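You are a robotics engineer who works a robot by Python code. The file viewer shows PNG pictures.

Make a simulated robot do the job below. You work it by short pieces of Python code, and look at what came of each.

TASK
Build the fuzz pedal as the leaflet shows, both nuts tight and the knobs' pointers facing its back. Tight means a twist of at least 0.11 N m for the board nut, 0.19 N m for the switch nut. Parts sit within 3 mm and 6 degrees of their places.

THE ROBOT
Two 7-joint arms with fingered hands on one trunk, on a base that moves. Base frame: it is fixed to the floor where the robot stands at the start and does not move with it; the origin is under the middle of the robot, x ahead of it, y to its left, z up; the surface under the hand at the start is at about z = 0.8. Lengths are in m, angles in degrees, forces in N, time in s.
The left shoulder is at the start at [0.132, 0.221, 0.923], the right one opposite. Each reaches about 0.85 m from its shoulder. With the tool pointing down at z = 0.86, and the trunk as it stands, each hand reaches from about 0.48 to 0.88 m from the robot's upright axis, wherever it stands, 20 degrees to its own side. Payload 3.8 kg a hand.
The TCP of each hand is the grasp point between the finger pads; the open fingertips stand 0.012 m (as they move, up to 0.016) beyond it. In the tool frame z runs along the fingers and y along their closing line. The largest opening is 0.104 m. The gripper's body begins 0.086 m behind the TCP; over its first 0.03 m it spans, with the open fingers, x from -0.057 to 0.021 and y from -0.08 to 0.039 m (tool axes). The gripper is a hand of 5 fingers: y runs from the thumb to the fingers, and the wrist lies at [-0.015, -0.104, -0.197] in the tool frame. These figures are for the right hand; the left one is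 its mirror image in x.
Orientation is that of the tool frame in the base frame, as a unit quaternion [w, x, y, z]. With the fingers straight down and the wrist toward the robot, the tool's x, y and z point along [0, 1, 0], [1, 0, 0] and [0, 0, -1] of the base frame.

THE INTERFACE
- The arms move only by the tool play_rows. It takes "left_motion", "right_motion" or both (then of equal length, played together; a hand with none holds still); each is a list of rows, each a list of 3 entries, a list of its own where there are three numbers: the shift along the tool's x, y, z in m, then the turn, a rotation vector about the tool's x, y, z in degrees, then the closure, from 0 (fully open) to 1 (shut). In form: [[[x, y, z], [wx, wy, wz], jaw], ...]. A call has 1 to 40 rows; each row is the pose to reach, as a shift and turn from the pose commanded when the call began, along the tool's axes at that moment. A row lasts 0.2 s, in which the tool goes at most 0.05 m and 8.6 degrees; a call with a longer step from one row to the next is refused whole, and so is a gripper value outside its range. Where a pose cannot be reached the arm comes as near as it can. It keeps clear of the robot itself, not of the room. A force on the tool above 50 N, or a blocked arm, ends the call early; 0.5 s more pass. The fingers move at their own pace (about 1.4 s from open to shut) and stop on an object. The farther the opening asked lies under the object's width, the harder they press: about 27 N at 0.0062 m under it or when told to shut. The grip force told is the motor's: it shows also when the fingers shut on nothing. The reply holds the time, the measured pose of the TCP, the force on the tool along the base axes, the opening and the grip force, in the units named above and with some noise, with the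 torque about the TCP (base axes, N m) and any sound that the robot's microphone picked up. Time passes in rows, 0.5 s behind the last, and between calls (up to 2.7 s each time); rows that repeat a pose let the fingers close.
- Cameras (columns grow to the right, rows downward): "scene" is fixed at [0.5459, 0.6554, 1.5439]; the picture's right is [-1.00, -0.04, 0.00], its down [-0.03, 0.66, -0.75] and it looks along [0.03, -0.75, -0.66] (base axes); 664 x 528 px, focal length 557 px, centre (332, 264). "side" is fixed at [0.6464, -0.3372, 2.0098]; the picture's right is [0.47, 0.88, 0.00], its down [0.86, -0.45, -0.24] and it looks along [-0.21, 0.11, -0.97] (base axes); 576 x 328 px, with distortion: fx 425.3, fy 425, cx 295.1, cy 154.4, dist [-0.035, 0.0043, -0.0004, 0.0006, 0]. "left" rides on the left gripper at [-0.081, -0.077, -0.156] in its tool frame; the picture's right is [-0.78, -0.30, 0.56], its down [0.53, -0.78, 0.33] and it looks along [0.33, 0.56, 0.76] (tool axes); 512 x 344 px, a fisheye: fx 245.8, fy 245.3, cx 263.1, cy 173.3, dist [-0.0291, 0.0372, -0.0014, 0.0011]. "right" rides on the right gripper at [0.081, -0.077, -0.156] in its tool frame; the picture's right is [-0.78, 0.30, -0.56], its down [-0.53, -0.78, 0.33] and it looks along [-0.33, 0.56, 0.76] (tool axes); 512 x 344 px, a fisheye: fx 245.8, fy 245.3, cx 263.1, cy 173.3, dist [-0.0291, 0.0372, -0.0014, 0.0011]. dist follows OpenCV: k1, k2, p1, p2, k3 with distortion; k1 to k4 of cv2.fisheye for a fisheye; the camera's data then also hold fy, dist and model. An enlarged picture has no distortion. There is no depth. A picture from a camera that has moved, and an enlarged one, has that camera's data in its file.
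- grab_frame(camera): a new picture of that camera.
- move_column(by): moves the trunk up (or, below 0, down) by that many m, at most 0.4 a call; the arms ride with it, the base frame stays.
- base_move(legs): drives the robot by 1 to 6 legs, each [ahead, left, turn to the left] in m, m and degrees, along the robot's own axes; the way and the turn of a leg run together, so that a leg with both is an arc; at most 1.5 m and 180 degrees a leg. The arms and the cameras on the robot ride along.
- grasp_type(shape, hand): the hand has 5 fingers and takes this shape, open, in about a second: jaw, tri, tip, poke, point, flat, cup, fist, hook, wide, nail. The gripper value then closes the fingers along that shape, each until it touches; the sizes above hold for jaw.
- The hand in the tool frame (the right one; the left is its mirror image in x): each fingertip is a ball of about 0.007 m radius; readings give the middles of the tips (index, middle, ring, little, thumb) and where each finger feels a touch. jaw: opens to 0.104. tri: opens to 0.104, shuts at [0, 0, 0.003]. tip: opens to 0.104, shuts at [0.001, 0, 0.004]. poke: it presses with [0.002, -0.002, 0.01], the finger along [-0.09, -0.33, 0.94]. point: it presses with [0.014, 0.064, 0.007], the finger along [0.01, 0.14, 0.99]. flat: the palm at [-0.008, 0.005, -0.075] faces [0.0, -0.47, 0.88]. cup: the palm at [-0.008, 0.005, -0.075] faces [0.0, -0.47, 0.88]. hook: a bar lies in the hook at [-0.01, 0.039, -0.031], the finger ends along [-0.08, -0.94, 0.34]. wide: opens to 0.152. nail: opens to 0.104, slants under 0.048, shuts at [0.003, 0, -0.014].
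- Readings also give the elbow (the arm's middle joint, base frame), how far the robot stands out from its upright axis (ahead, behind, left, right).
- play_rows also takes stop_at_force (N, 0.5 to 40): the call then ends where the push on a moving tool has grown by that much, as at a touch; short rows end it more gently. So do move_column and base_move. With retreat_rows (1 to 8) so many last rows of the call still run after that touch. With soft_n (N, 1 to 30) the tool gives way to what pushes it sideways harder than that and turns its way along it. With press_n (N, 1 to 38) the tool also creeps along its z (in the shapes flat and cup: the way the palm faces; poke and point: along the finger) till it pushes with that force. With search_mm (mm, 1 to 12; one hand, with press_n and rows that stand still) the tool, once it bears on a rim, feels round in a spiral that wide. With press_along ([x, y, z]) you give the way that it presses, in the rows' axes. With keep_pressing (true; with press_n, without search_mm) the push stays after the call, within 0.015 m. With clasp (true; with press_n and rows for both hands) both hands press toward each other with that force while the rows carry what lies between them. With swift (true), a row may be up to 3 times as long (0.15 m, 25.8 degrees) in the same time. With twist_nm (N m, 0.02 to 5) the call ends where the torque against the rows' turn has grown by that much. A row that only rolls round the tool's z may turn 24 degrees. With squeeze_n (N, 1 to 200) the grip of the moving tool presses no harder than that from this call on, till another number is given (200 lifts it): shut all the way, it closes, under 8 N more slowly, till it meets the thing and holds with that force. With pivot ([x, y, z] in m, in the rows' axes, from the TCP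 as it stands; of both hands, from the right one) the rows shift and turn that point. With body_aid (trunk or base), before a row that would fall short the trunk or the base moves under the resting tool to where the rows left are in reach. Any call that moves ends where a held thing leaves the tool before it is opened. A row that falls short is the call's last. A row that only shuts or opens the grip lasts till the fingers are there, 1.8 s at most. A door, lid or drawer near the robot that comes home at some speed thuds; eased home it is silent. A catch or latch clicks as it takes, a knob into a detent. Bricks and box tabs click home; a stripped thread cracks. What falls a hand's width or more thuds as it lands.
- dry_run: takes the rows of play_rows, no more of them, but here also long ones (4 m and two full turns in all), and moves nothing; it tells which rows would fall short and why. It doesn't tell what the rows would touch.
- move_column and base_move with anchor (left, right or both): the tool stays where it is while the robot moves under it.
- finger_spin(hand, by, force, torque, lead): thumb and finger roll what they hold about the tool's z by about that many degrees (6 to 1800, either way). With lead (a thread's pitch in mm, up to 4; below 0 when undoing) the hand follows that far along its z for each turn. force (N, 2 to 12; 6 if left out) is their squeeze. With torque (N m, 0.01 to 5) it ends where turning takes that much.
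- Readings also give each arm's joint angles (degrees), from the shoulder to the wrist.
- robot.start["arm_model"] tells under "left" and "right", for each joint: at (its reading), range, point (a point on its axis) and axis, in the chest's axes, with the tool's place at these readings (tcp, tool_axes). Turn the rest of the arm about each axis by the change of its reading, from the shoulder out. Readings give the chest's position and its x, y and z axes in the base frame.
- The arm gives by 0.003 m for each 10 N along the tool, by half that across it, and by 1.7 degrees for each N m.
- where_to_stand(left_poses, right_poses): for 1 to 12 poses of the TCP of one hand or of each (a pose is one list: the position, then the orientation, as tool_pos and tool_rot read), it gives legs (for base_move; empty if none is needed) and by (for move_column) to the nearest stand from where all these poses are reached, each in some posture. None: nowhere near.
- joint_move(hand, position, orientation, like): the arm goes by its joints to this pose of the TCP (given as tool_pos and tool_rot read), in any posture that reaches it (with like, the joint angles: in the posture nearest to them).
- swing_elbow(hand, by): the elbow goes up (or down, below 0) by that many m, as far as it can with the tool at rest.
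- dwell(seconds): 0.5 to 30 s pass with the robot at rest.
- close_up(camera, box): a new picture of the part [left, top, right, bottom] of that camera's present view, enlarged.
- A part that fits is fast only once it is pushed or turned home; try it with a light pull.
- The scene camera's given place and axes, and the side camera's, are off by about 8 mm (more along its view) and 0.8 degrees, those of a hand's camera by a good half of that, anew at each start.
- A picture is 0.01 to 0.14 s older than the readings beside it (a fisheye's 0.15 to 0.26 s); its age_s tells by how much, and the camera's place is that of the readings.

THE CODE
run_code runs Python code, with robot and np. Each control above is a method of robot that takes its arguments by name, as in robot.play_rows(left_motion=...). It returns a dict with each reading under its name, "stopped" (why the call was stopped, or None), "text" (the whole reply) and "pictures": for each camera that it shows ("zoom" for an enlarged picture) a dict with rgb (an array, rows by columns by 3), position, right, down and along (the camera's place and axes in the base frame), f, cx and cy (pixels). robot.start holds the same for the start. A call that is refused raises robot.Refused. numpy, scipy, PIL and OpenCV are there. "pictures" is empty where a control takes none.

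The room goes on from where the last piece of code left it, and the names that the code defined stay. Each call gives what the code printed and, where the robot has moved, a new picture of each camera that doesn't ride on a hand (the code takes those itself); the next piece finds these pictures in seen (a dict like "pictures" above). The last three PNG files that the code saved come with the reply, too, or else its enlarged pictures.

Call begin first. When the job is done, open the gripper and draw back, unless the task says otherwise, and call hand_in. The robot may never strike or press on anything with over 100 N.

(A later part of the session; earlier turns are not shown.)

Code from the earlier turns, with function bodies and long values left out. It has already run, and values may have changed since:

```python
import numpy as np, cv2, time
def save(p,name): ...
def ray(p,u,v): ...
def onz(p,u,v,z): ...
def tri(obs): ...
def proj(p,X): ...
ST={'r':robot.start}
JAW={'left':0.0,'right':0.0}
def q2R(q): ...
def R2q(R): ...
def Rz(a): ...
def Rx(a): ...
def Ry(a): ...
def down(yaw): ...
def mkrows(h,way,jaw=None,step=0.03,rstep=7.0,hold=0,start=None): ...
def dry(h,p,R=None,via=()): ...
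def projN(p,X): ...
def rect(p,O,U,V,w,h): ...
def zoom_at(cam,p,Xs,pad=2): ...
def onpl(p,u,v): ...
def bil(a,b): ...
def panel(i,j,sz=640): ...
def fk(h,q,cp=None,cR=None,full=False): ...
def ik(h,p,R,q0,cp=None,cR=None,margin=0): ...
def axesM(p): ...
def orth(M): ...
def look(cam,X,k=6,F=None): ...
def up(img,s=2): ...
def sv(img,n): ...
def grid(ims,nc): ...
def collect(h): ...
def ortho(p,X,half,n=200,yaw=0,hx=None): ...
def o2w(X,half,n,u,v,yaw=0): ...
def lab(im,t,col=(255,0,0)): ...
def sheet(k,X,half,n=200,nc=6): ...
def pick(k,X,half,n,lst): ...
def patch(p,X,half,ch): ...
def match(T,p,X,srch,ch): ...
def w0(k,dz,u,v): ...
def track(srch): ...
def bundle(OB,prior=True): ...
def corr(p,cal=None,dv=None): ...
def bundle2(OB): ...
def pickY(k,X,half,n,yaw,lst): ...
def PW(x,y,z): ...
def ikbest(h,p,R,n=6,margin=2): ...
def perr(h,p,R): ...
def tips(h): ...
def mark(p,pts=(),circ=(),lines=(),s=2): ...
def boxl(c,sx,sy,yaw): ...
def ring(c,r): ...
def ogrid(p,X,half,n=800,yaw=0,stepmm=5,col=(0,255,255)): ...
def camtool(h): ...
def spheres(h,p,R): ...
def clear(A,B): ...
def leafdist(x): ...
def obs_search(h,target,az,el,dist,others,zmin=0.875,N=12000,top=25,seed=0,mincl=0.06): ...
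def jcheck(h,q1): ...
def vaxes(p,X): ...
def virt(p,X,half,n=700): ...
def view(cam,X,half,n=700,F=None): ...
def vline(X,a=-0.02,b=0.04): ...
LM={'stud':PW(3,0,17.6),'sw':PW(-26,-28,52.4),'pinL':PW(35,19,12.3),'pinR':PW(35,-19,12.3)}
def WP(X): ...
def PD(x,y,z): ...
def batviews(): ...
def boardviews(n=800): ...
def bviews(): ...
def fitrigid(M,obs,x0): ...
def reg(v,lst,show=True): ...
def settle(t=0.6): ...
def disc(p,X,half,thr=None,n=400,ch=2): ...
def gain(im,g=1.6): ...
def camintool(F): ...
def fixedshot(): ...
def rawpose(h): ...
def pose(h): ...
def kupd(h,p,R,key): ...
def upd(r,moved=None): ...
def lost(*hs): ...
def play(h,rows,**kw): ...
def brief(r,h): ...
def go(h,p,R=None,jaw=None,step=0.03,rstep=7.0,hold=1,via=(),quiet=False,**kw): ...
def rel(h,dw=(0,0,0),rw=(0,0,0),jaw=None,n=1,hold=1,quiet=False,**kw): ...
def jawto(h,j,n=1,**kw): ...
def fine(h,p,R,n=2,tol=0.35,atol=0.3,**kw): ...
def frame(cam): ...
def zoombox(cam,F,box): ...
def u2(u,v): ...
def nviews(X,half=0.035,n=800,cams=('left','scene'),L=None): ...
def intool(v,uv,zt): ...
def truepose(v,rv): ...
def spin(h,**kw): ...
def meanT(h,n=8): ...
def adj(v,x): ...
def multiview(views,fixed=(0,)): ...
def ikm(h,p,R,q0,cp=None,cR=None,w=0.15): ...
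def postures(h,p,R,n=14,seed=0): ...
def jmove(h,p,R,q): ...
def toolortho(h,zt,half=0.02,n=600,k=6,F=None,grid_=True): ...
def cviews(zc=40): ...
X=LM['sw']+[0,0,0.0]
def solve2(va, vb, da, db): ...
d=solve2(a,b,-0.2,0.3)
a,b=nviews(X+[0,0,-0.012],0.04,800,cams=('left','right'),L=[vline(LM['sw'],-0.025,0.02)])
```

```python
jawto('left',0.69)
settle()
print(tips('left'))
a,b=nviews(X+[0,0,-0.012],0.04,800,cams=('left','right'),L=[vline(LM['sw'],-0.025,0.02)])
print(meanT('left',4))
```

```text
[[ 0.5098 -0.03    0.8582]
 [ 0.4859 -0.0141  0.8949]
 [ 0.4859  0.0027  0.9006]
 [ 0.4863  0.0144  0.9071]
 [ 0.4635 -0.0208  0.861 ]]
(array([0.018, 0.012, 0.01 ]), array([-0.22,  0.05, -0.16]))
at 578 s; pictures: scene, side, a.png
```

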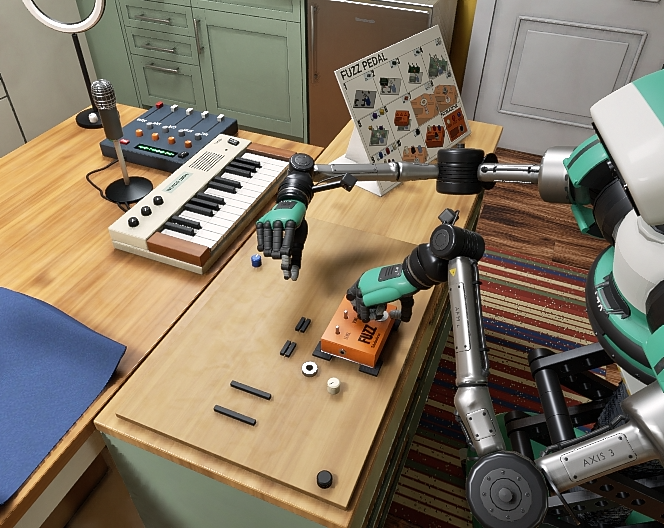

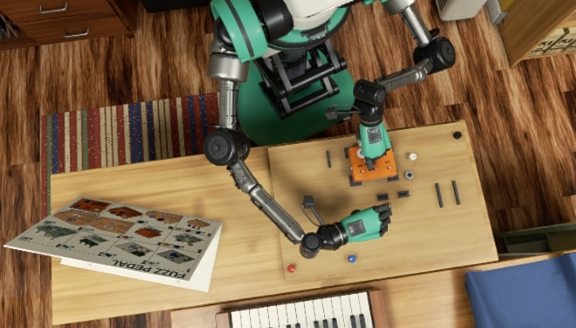

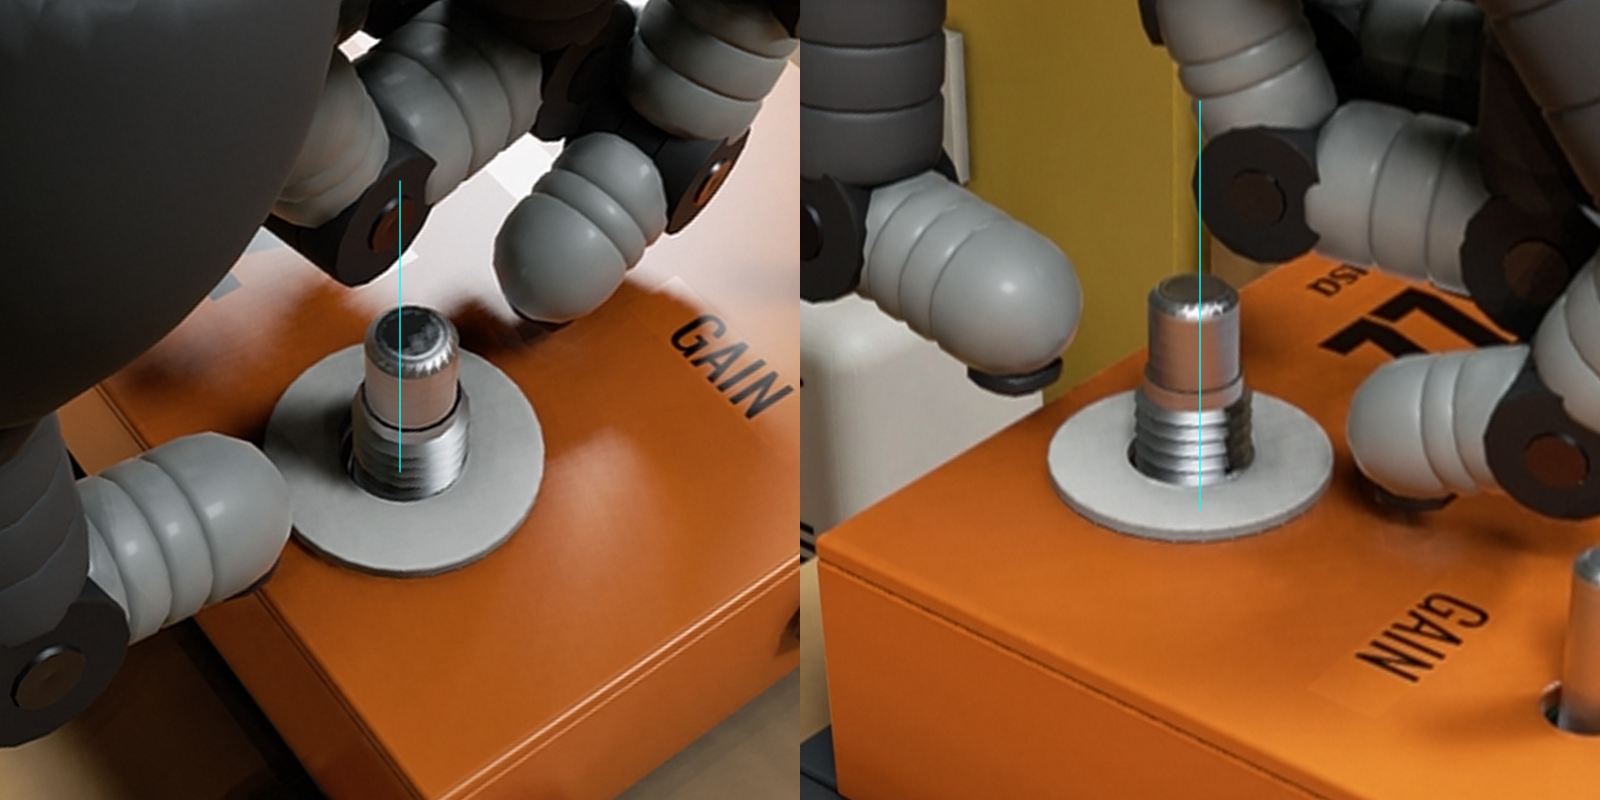

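```python
rel('left',[0,0,0.075],n=6,hold=1)
r=robot.grasp_type(shape='tip',hand='left'); upd(r); JAW['left']=0.0
NUT=np.array([0.599,0.071,0.8212])
print(dry('left',NUT+[0,0,0.075],down(10)))
go('left',NUT+[0,0,0.075],down(10),jaw=0.55,step=0.02)
settle()
print(ST['r']['left_elbow'],ST['r']['left_joint angles'])
a,b,c=nviews(NUT,0.03,580,cams=('left','right','scene'),L=[vline(NUT,-0.01,0.01)])
sv(up(frame('left')['rgb'],2),'b.png')
```

```text
t=580.1 left p=[ 0.488  -0.0229  0.9208] P=[-25.5 -25.6 103.2] yaw=-12.0 z=[ 0.001 -0.006 -1.   ] F=[0.6, 0.0, 0.7] T=[0.05, 0.02, 0.0] open=0.0321 grip=0.1 stop=
every row is in reach
left fingertips at the last pose, as now bent (base frame): [[0.655, 0.081, 0.894], [0.593, 0.078, 0.944], [0.587, 0.094, 0.951], [0.584, 0.105, 0.958], [0.54, 0.061, 0.894]]
t=583.1 left p=[0.5989 0.0726 0.8961] P=[ 46.6 101.7  78.6] yaw=9.9 z=[-0.002 -0.001 -1.   ] F=[-0.1, -0.6, 1.7] T=[0.02, -0.01, 0.01] open=0.0471 grip=0.1 stop=
[0.3634, 0.3309, 0.9793] [95.0, 28.3, -65.2, 100.2, 45.8, -100.1, 68.2]
at 584 s; pictures: scene, side, a.png, b.png
```

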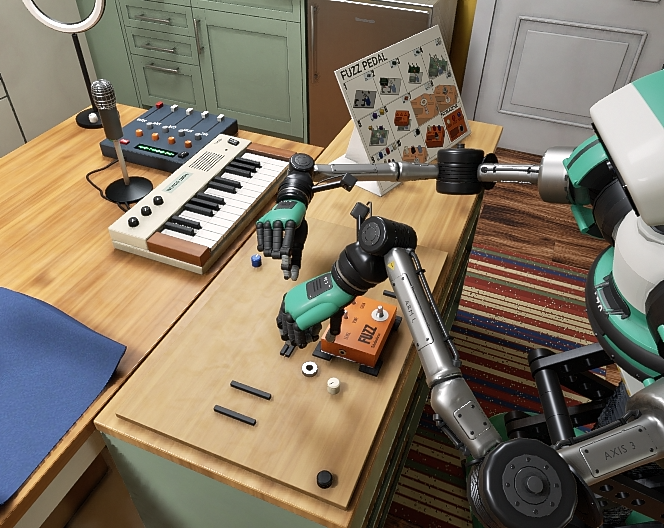

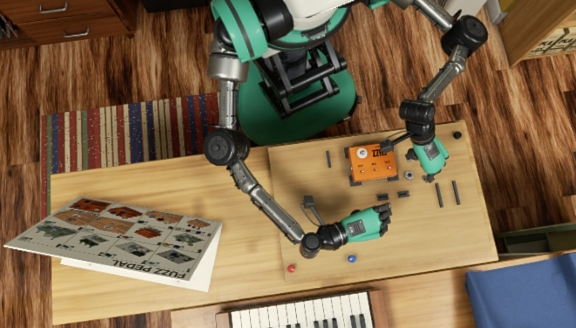

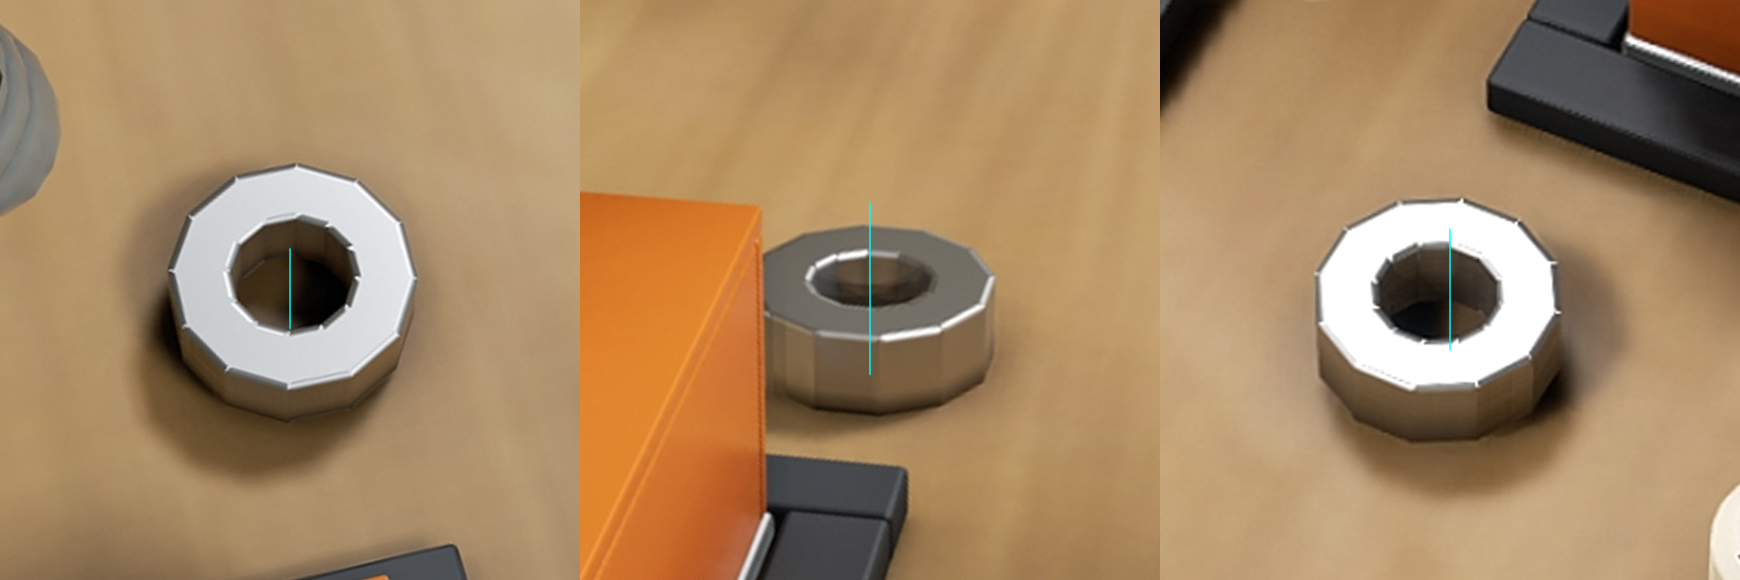

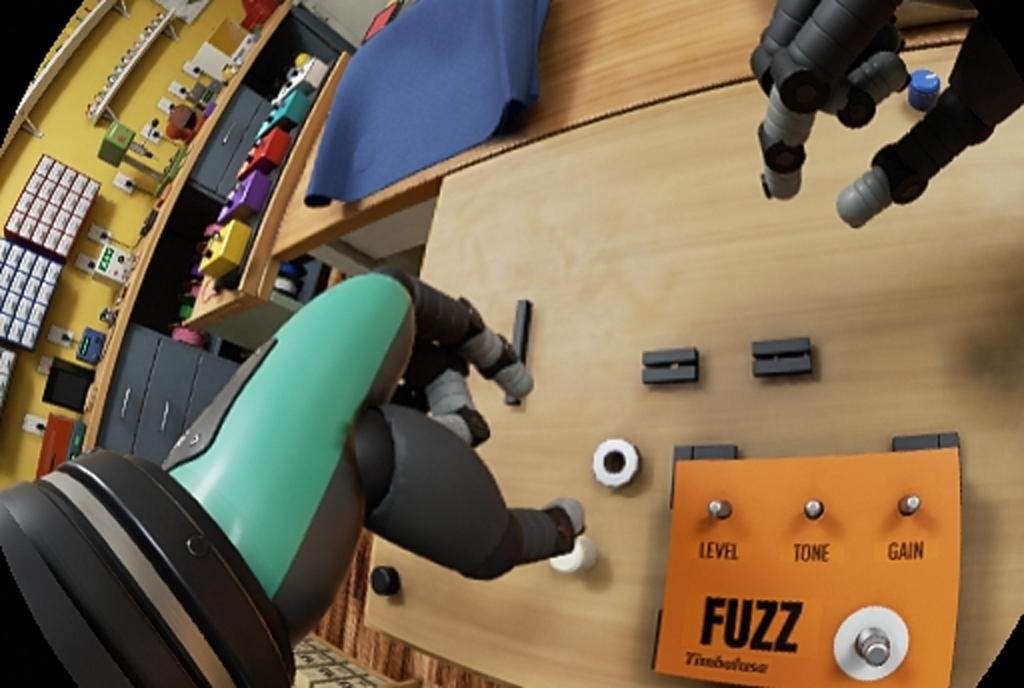

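```python
x,e=tri([(a,292,275),(b,291,281),(c,277,293)]); print(x,e,WP(x))
for uv in [(297,166),(357,181),(401,222),(415,278),(400,332),(352,372),(289,386),(228,369),(185,327),(171,272),(190,217),(237,178)]:
    q=onz(a,*uv,x[2])-onz(a,292,275,x[2]); print(round(np.degrees(np.arctan2(q[1],q[0]))%30,1),round(np.linalg.norm(q)*1000,1),end=' | ')
print(onz(a,292,275,x[2]))
print(onz(b,291,281,x[2]))
# height of the nut from the right camera
print(np.degrees(np.arcsin(-b['along'][2])), (412-340)/9.67/np.sqrt(1-b['along'][2]**2))
```

```text
[0.5998 0.0721 0.8217] [0.0002, 0.0005, 0.0004] [ 47.6626 101.5733   4.1048]
24.3 12.7 | 24.6 12.9 | 24.9 12.9 | 25.1 12.7 | 26.5 12.8 | 25.9 12.5 | 25.2 12.4 | 25.0 12.4 | 24.9 12.4 | 25.1 12.5 | 24.6 12.6 | 23.8 12.7 | [0.6    0.072  0.8217]
[0.5993 0.0719 0.8217]
27.20769721741559 8.372032235468236
at 584 s; pictures: none, as the robot has not moved
```

```python
NUT=np.array([0.5998,0.072,0.8212]); R=down(10)
pg=NUT-R@np.array([-0.0003,-0.0012,0]); pg[2]=0.8325
go('left',pg+[0,0,0.02],R,jaw=0.65,step=0.015)
go('left',pg,R,step=0.004,stop_at_force=2,hold=2)
settle()
print(ST['r']['left_fingertips'],ST['r']['left_touch'],ST['r']['left_elbow'])
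a,b,c=nviews(NUT,0.04,580,cams=('left','right','scene'),L=[vline(NUT,-0.01,0.01)])
sv(toolortho('left',0.8325-0.8212,0.035,700),'b.png')
```

```text
t=585.0 left p=[0.601  0.0724 0.853 ] P=[ 48.6 102.3  35.4] yaw=10.0 z=[ 0.     0.001 -1.   ] F=[0.0, 0.0, 1.0] T=[-0.01, 0.02, 0.04] open=0.0369 grip=0.0 stop=
t=586.7 left p=[0.6009 0.0722 0.8325] P=[ 48.6 102.1  14.9] yaw=10.0 z=[ 0.     0.001 -1.   ] F=[-0.04, 0.45, 0.36] T=[-0.01, 0.0, 0.0] open=0.0375 grip=0.1 stop=
Traceback (most recent call last):
  File "code124", line 6, in <module>
    print(ST['r']['left_fingertips'],ST['r']['left_touch'],ST['r']['left_elbow'])
                                     ~~~~~~~^^^^^^^^^^^^^^
KeyError: 'left_touch'
at 587 s; pictures: scene, side
```

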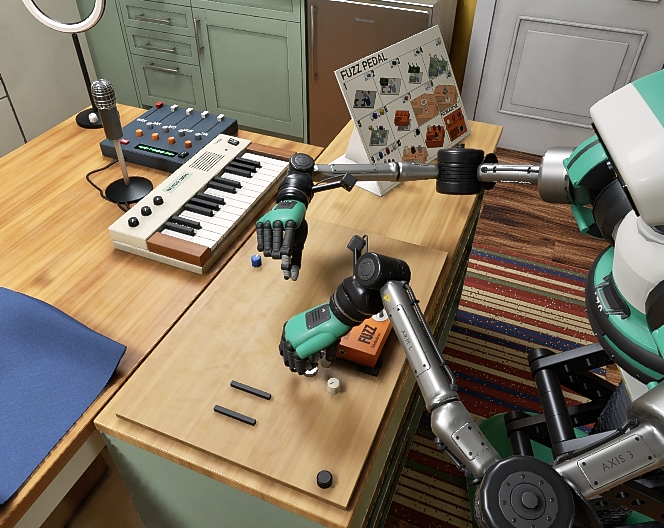

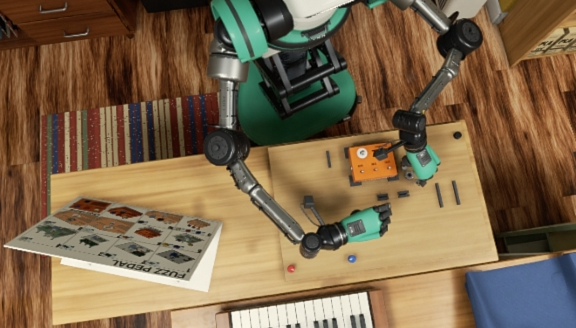

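```python
print(ST['r']['left_fingertips'],ST['r'].get('left_touch'),ST['r']['left_elbow'])
a,b,c=nviews(NUT,0.04,580,cams=('left','right','scene'),L=[vline(NUT,-0.01,0.01)])
sv(toolortho('left',0.8325-0.8212,0.035,700),'b.png')
```

```text
[[0.0007, 0.0254, 0.0041], [0.008, -0.0042, -0.0474], [0.0248, -0.0071, -0.0547], [0.0372, -0.0078, -0.062], [0.0009, -0.0255, 0.0034]] None [0.3521, 0.3351, 0.951]
at 587 s; pictures: a.png, b.png
```

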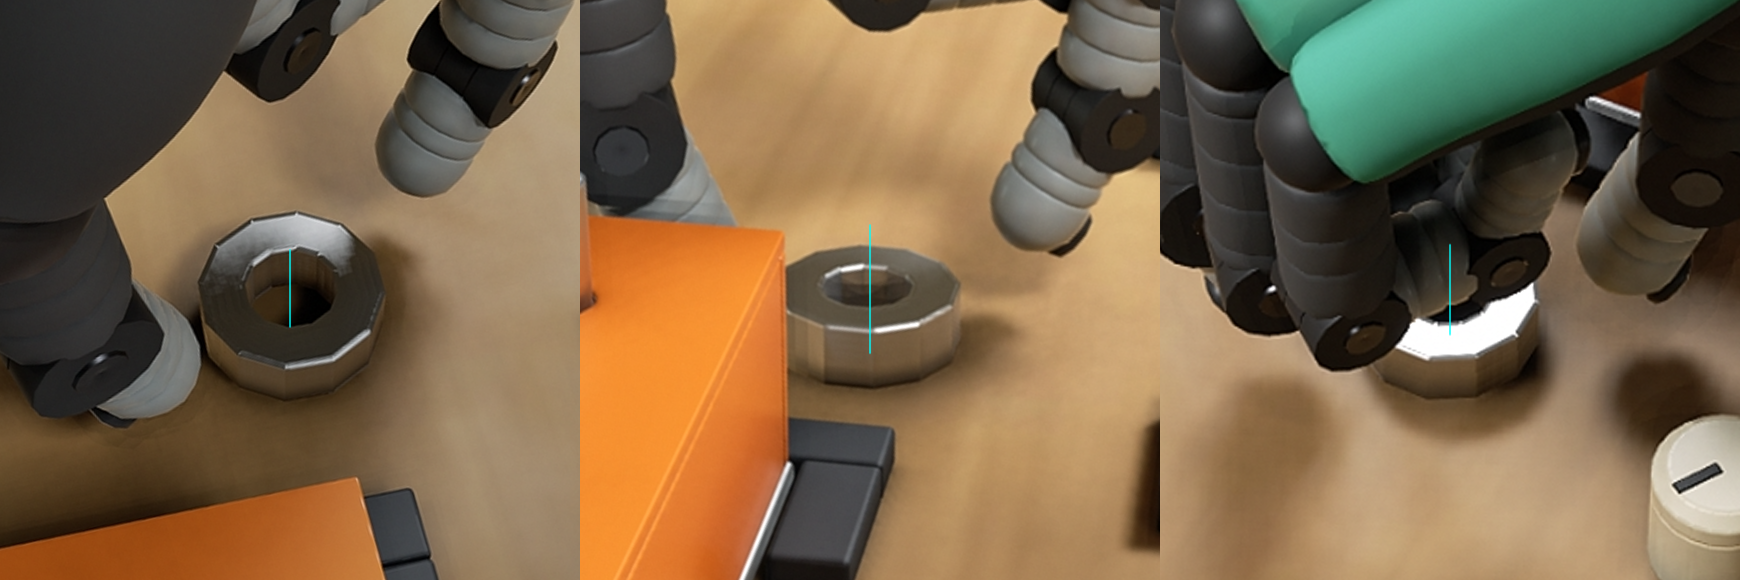

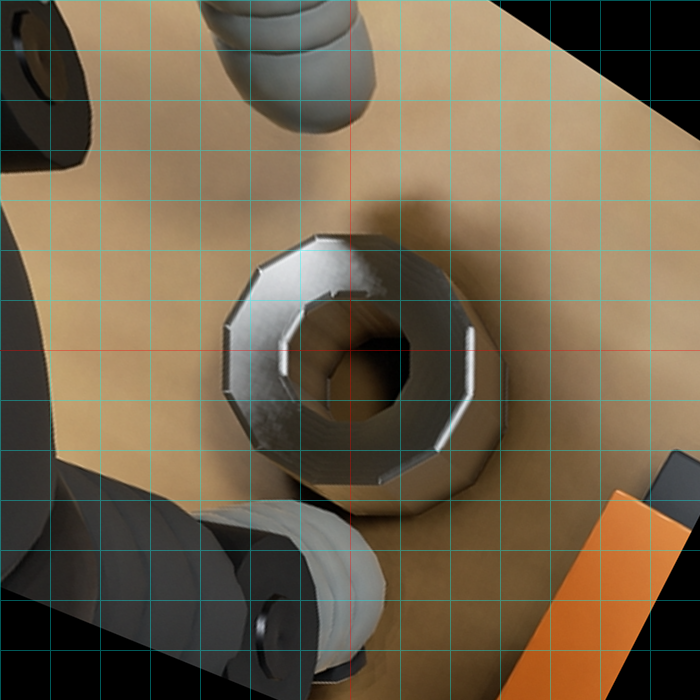

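```python
R=pose('left')[1]
rel('left',R@np.array([-0.0004,-0.0008,0])+[0,0,-0.005],n=3,hold=1,stop_at_force=1.5)
r=rel('left',[0,0,-0.006],n=10,hold=1,stop_at_force=1.2)
print(r.get('left_touch'))
settle()
print(meanT('left',3), pose('left')[0])
a,b,c=nviews(NUT,0.04,580,cams=('left','right','scene'),L=[vline(NUT,-0.01,0.01)])
```

```text
t=588.3 left p=[0.6003 0.0717 0.8277] P=[ 48.2 101.4  10.1] yaw=10.1 z=[ 0.     0.002 -1.   ] F=[0.6, 1.3, -0.6] T=[0.0, -0.03, -0.03] open=0.0375 grip=0.0 stop=
t=590.5 left p=[0.5995 0.0706 0.8254] P=[ 47.8 100.    7.9] yaw=10.1 z=[ 0.001  0.002 -1.   ] F=[0.4, 0.2, 0.8] T=[-0.03, 0.01, 0.01] open=0.0378 grip=0.0 stop=stopped in row 9 (left hand): the force on the tool changed by as much
[[-0.0023, 0.0272, 0.0119], None, None, None, None]
(array([0.017, 0.02 , 0.003]), array([-0.04, -0.08,  0.55])) [0.5997 0.0712 0.8248]
at 593 s; pictures: scene, side, a.png
```

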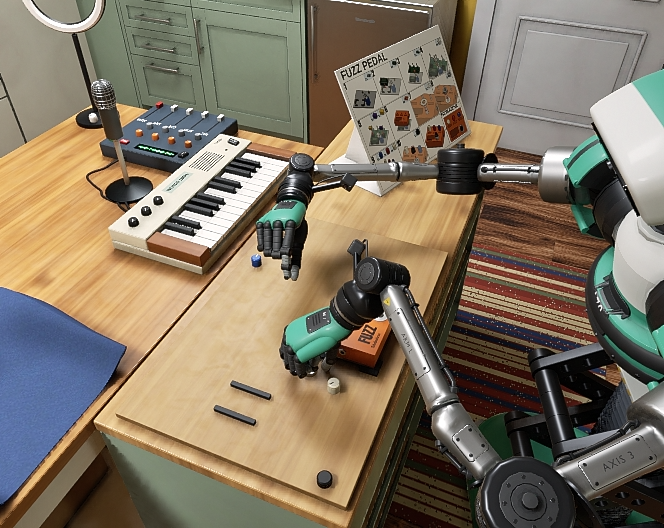

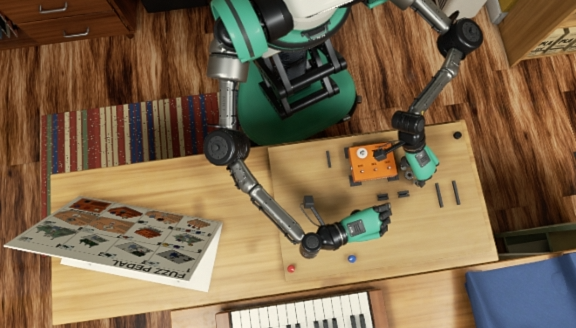

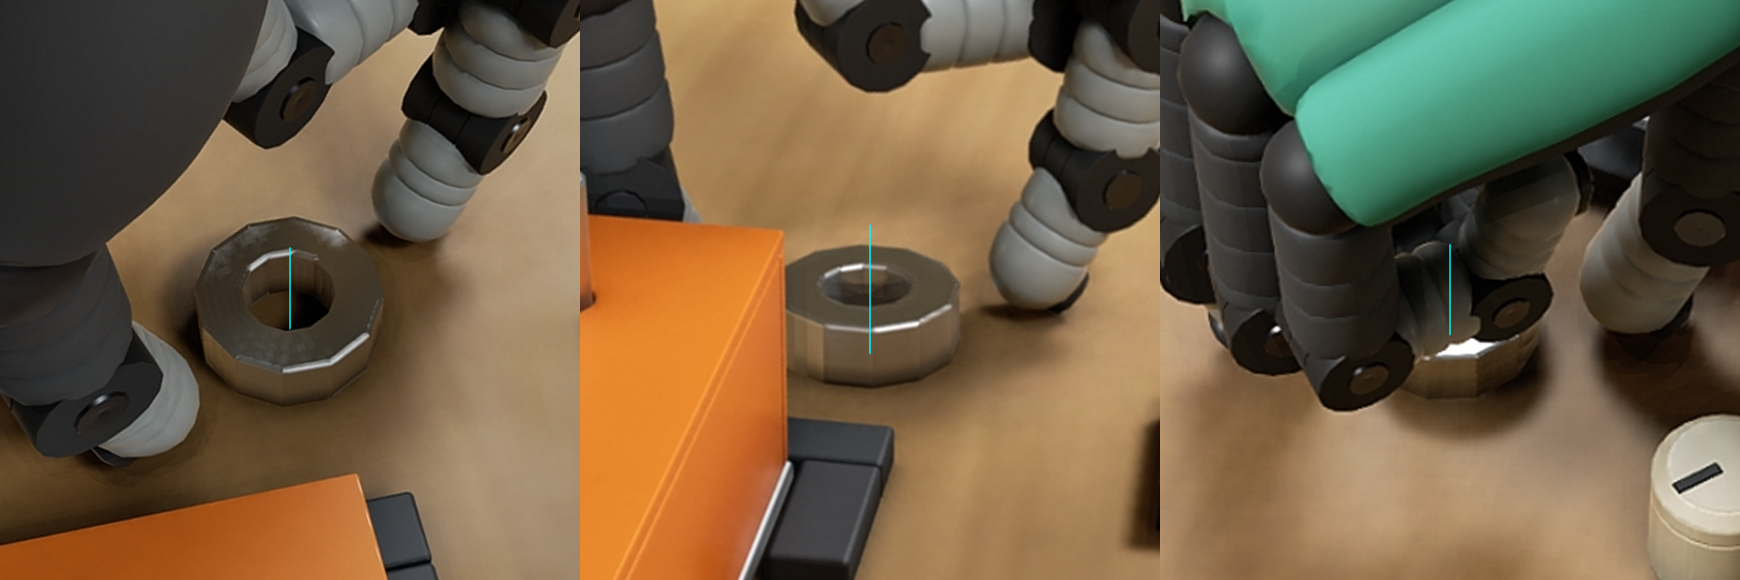

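```python
r=jawto('left',1.0,n=2,squeeze_n=9); brief(r,'left'); print(r.get('left_touch'),r['left_fingertips'])
r=rel('left',[0,0,0.016],n=4,hold=2); print(r.get('left_touch'))
settle()
p,R=pose('left')
a,b,c=nviews(p+[0,0,-0.004],0.03,580,cams=('left','right','scene'),L=[vline(p,-0.015,0.01)])
sv(toolortho('left',0.0035,0.025,700),'b.png')
```

```text
t=594.2 left p=[0.5999 0.0711 0.8246] P=[ 48.1 100.7   7. ] yaw=10.1 z=[ 0.001  0.002 -1.   ] F=[0.04, -0.01, 0.52] T=[0.01, 0.0, -0.01] open=0.0225 grip=9.1 stop=
[[-0.0008, 0.0122, 0.0042], None, None, None, [0.0006, -0.0138, 0.0034]] [[-0.0012, 0.0152, 0.0038], [0.0082, -0.0032, -0.0509], [0.0263, -0.0069, -0.0586], [0.0358, -0.0081, -0.0655], [-0.0001, -0.0191, 0.0031]]
t=595.6 left p=[0.6002 0.0714 0.8408] P=[ 48.3 101.1  23.2] yaw=10.1 z=[ 0.001  0.002 -1.   ] F=[-0.09, -0.34, 0.11] T=[-0.03, 0.02, 0.0] open=0.0165 grip=8.8 stop=
[[-0.0011, 0.0065, 0.0033], None, None, None, [0.0034, -0.0156, 0.0111]]
at 596 s; pictures: scene, side, a.png, b.png
```

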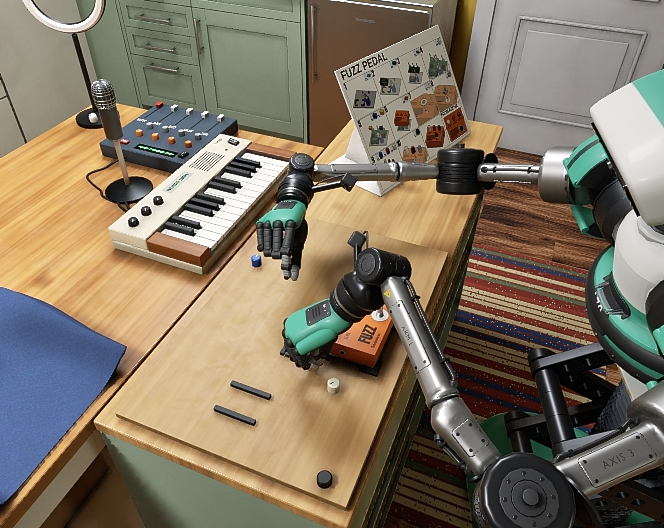

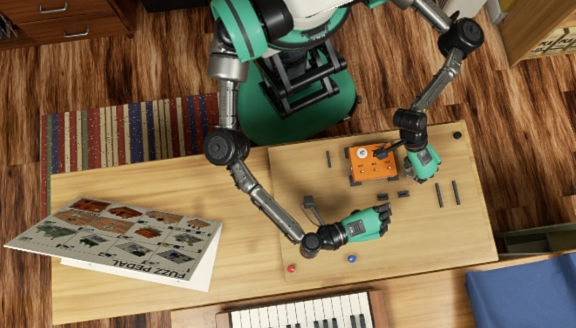

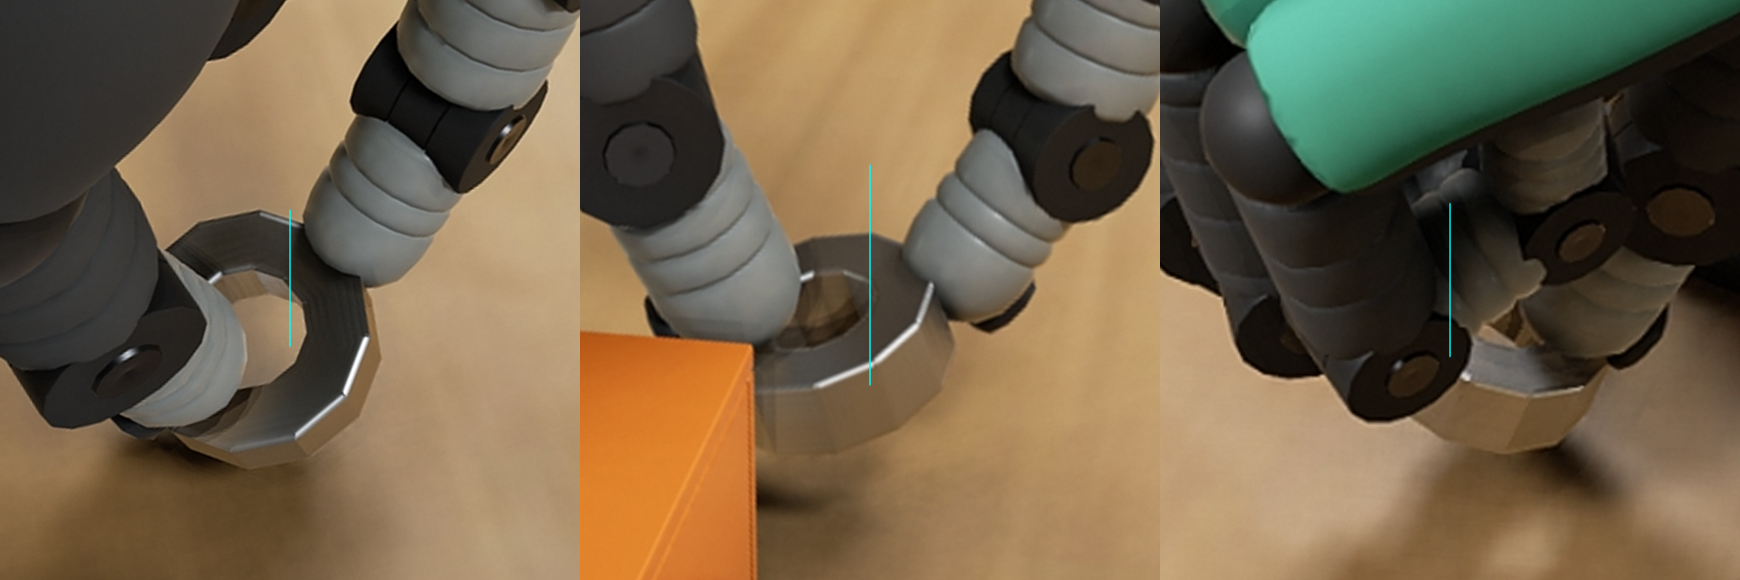

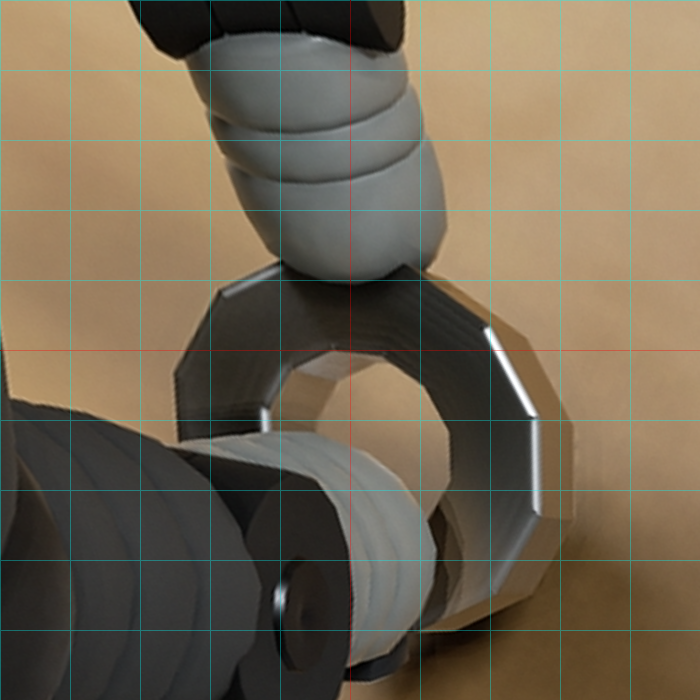

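```python
r=rel('left',[0,0,-0.013],n=13,hold=1,stop_at_force=1.5); print(r.get('left_touch'))
settle()
p,R=pose('left')
a,b,c=nviews(NUT,0.03,580,cams=('left','right','scene'),L=[vline(NUT,-0.015,0.01)])
```

```text
t=598.9 left p=[0.6005 0.0714 0.8324] P=[ 48.5 101.2  14.8] yaw=10.1 z=[-0.     0.003 -1.   ] F=[-1.0, 0.3, -0.7] T=[0.01, -0.03, -0.02] open=0.0144 grip=8.8 stop=stopped in row 11 (left hand): the force on the tool changed by as muc
[[-0.0014, 0.0068, 0.0041], None, None, None, [0.0021, -0.0147, 0.0108]]
at 600 s; pictures: scene, side, a.png
```

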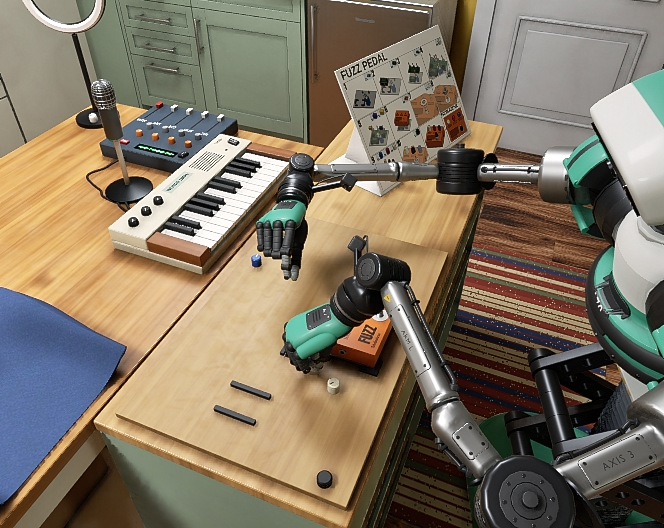

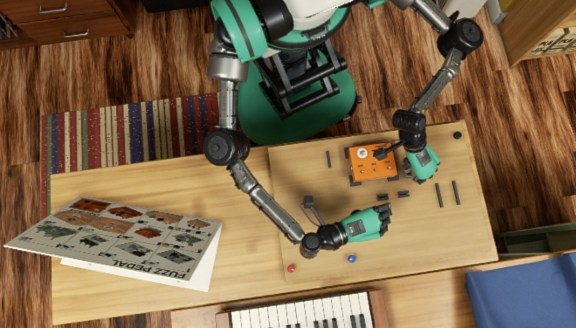

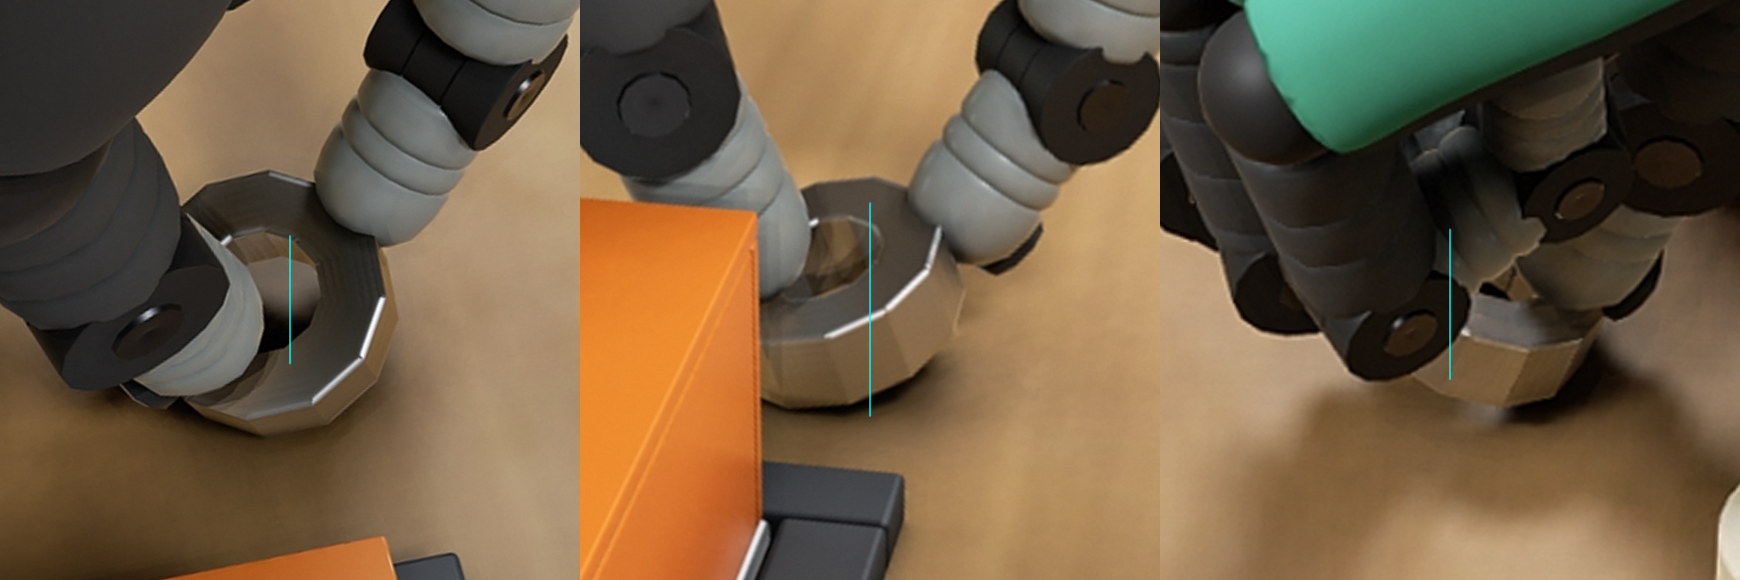

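```python
r=jawto('left',0.6,n=2); brief(r,'left'); print(r.get('left_touch'), r.get('heard'))
settle()
a,b,c=nviews(NUT,0.03,580,cams=('left','right','scene'),L=[vline(NUT,-0.015,0.01)])
p,R=pose('left')
sv(toolortho('left',p[2]-0.8212,0.035,700),'b.png')
```

```text
t=601.4 left p=[0.6009 0.0716 0.832 ] P=[ 48.8 101.5  14.4] yaw=10.1 z=[ 0.     0.003 -1.   ] F=[-0.07, 0.01, -0.03] T=[0.02, -0.01, -0.02] open=0.0408 grip=0.0 stop=
None None
at 602 s; pictures: scene, side, a.png, b.png
```

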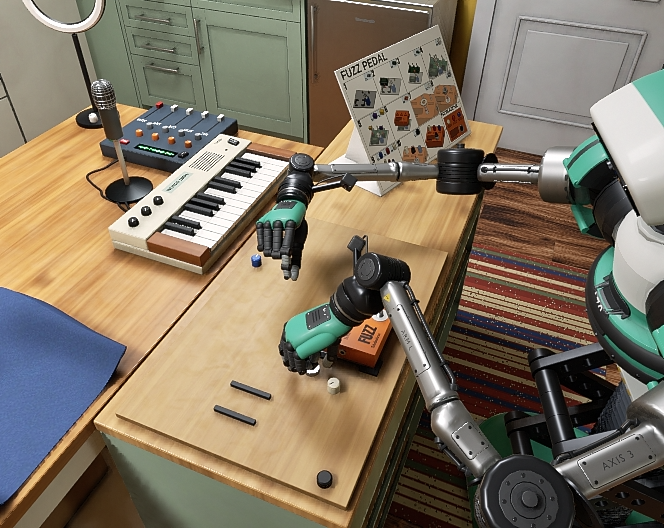

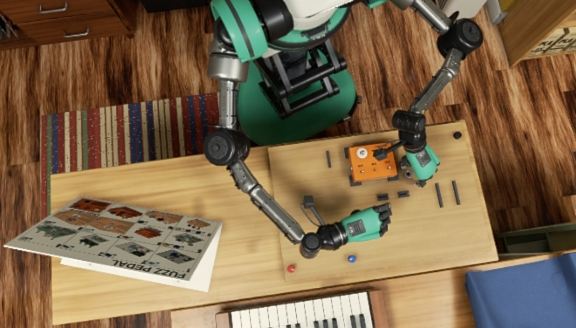

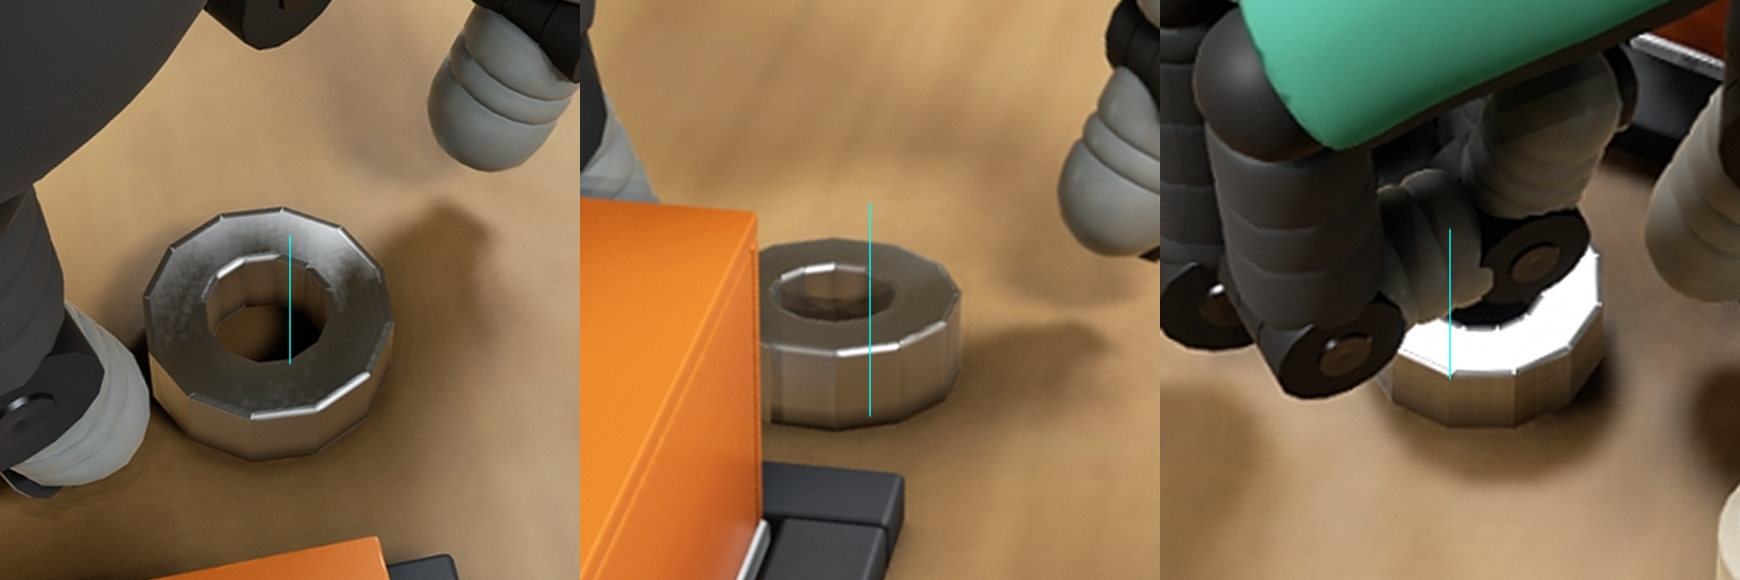

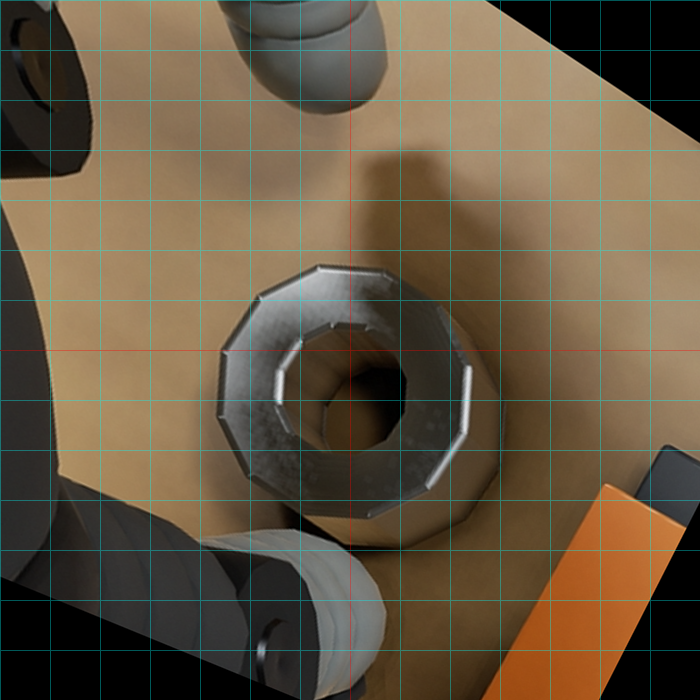

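```python
p,R=pose('left')
NUT=p+R@np.array([0.0005,-0.0043,0]); NUT[2]=0.8215; print(NUT)
rel('left',[0,0,0.025],n=3,hold=1,quiet=True)
r=robot.grasp_type(shape='nail',hand='left'); upd(r); JAW['left']=0.0
R=down(6)
pg=NUT-R@np.array([-0.0025,-0.0012,0]); pg[2]=0.8129-0.006+0.006
go('left',pg+[0,0,0.04],R,jaw=0.64,step=0.01,hold=5)
print(ST['r']['left_fingertips'])
go('left',pg+[0,0,0.008],R,step=0.005,stop_at_force=2,hold=2)
settle()
print(ST['r']['left_fingertips'],ST['r'].get('left_touch'),ST['r']['left_elbow'])
a,b,c=nviews(NUT,0.04,580,cams=('left','right','scene'),L=[vline(NUT,-0.01,0.01)])
p,R=pose('left')
sv(toolortho('left',p[2]-0.8215,0.035,700),'b.png')
```

```text
[0.5966 0.071  0.8215]
t=605.7 left p=[0.5975 0.0739 0.8529] P=[ 44.8 102.5  35.3] yaw=6.0 z=[ 0.001  0.001 -1.   ] F=[0.22, -0.08, 0.09] T=[0.04, 0.02, 0.01] open=0.039 grip=0.1 stop=
[[-0.0028, 0.0251, -0.0148], [0.0091, -0.0044, -0.0481], [0.0255, -0.0069, -0.0555], [0.0354, -0.0077, -0.0621], [-0.0013, -0.0269, -0.0153]]
t=607.6 left p=[0.5971 0.0731 0.8209] P=[ 44.7 101.7   3.3] yaw=6.0 z=[ 0.001  0.001 -1.   ] F=[-0.25, 0.37, -0.12] T=[-0.02, 0.01, 0.02] open=0.0369 grip=0.1 stop=
[[-0.0022, 0.0258, -0.0142], [0.0089, -0.0042, -0.0463], [0.0245, -0.0072, -0.0555], [0.0357, -0.0087, -0.0606], [-0.0014, -0.0258, -0.0153]] None [0.3465, 0.3447, 0.9397]
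at 608 s; pictures: scene, side, a.png, b.png
```

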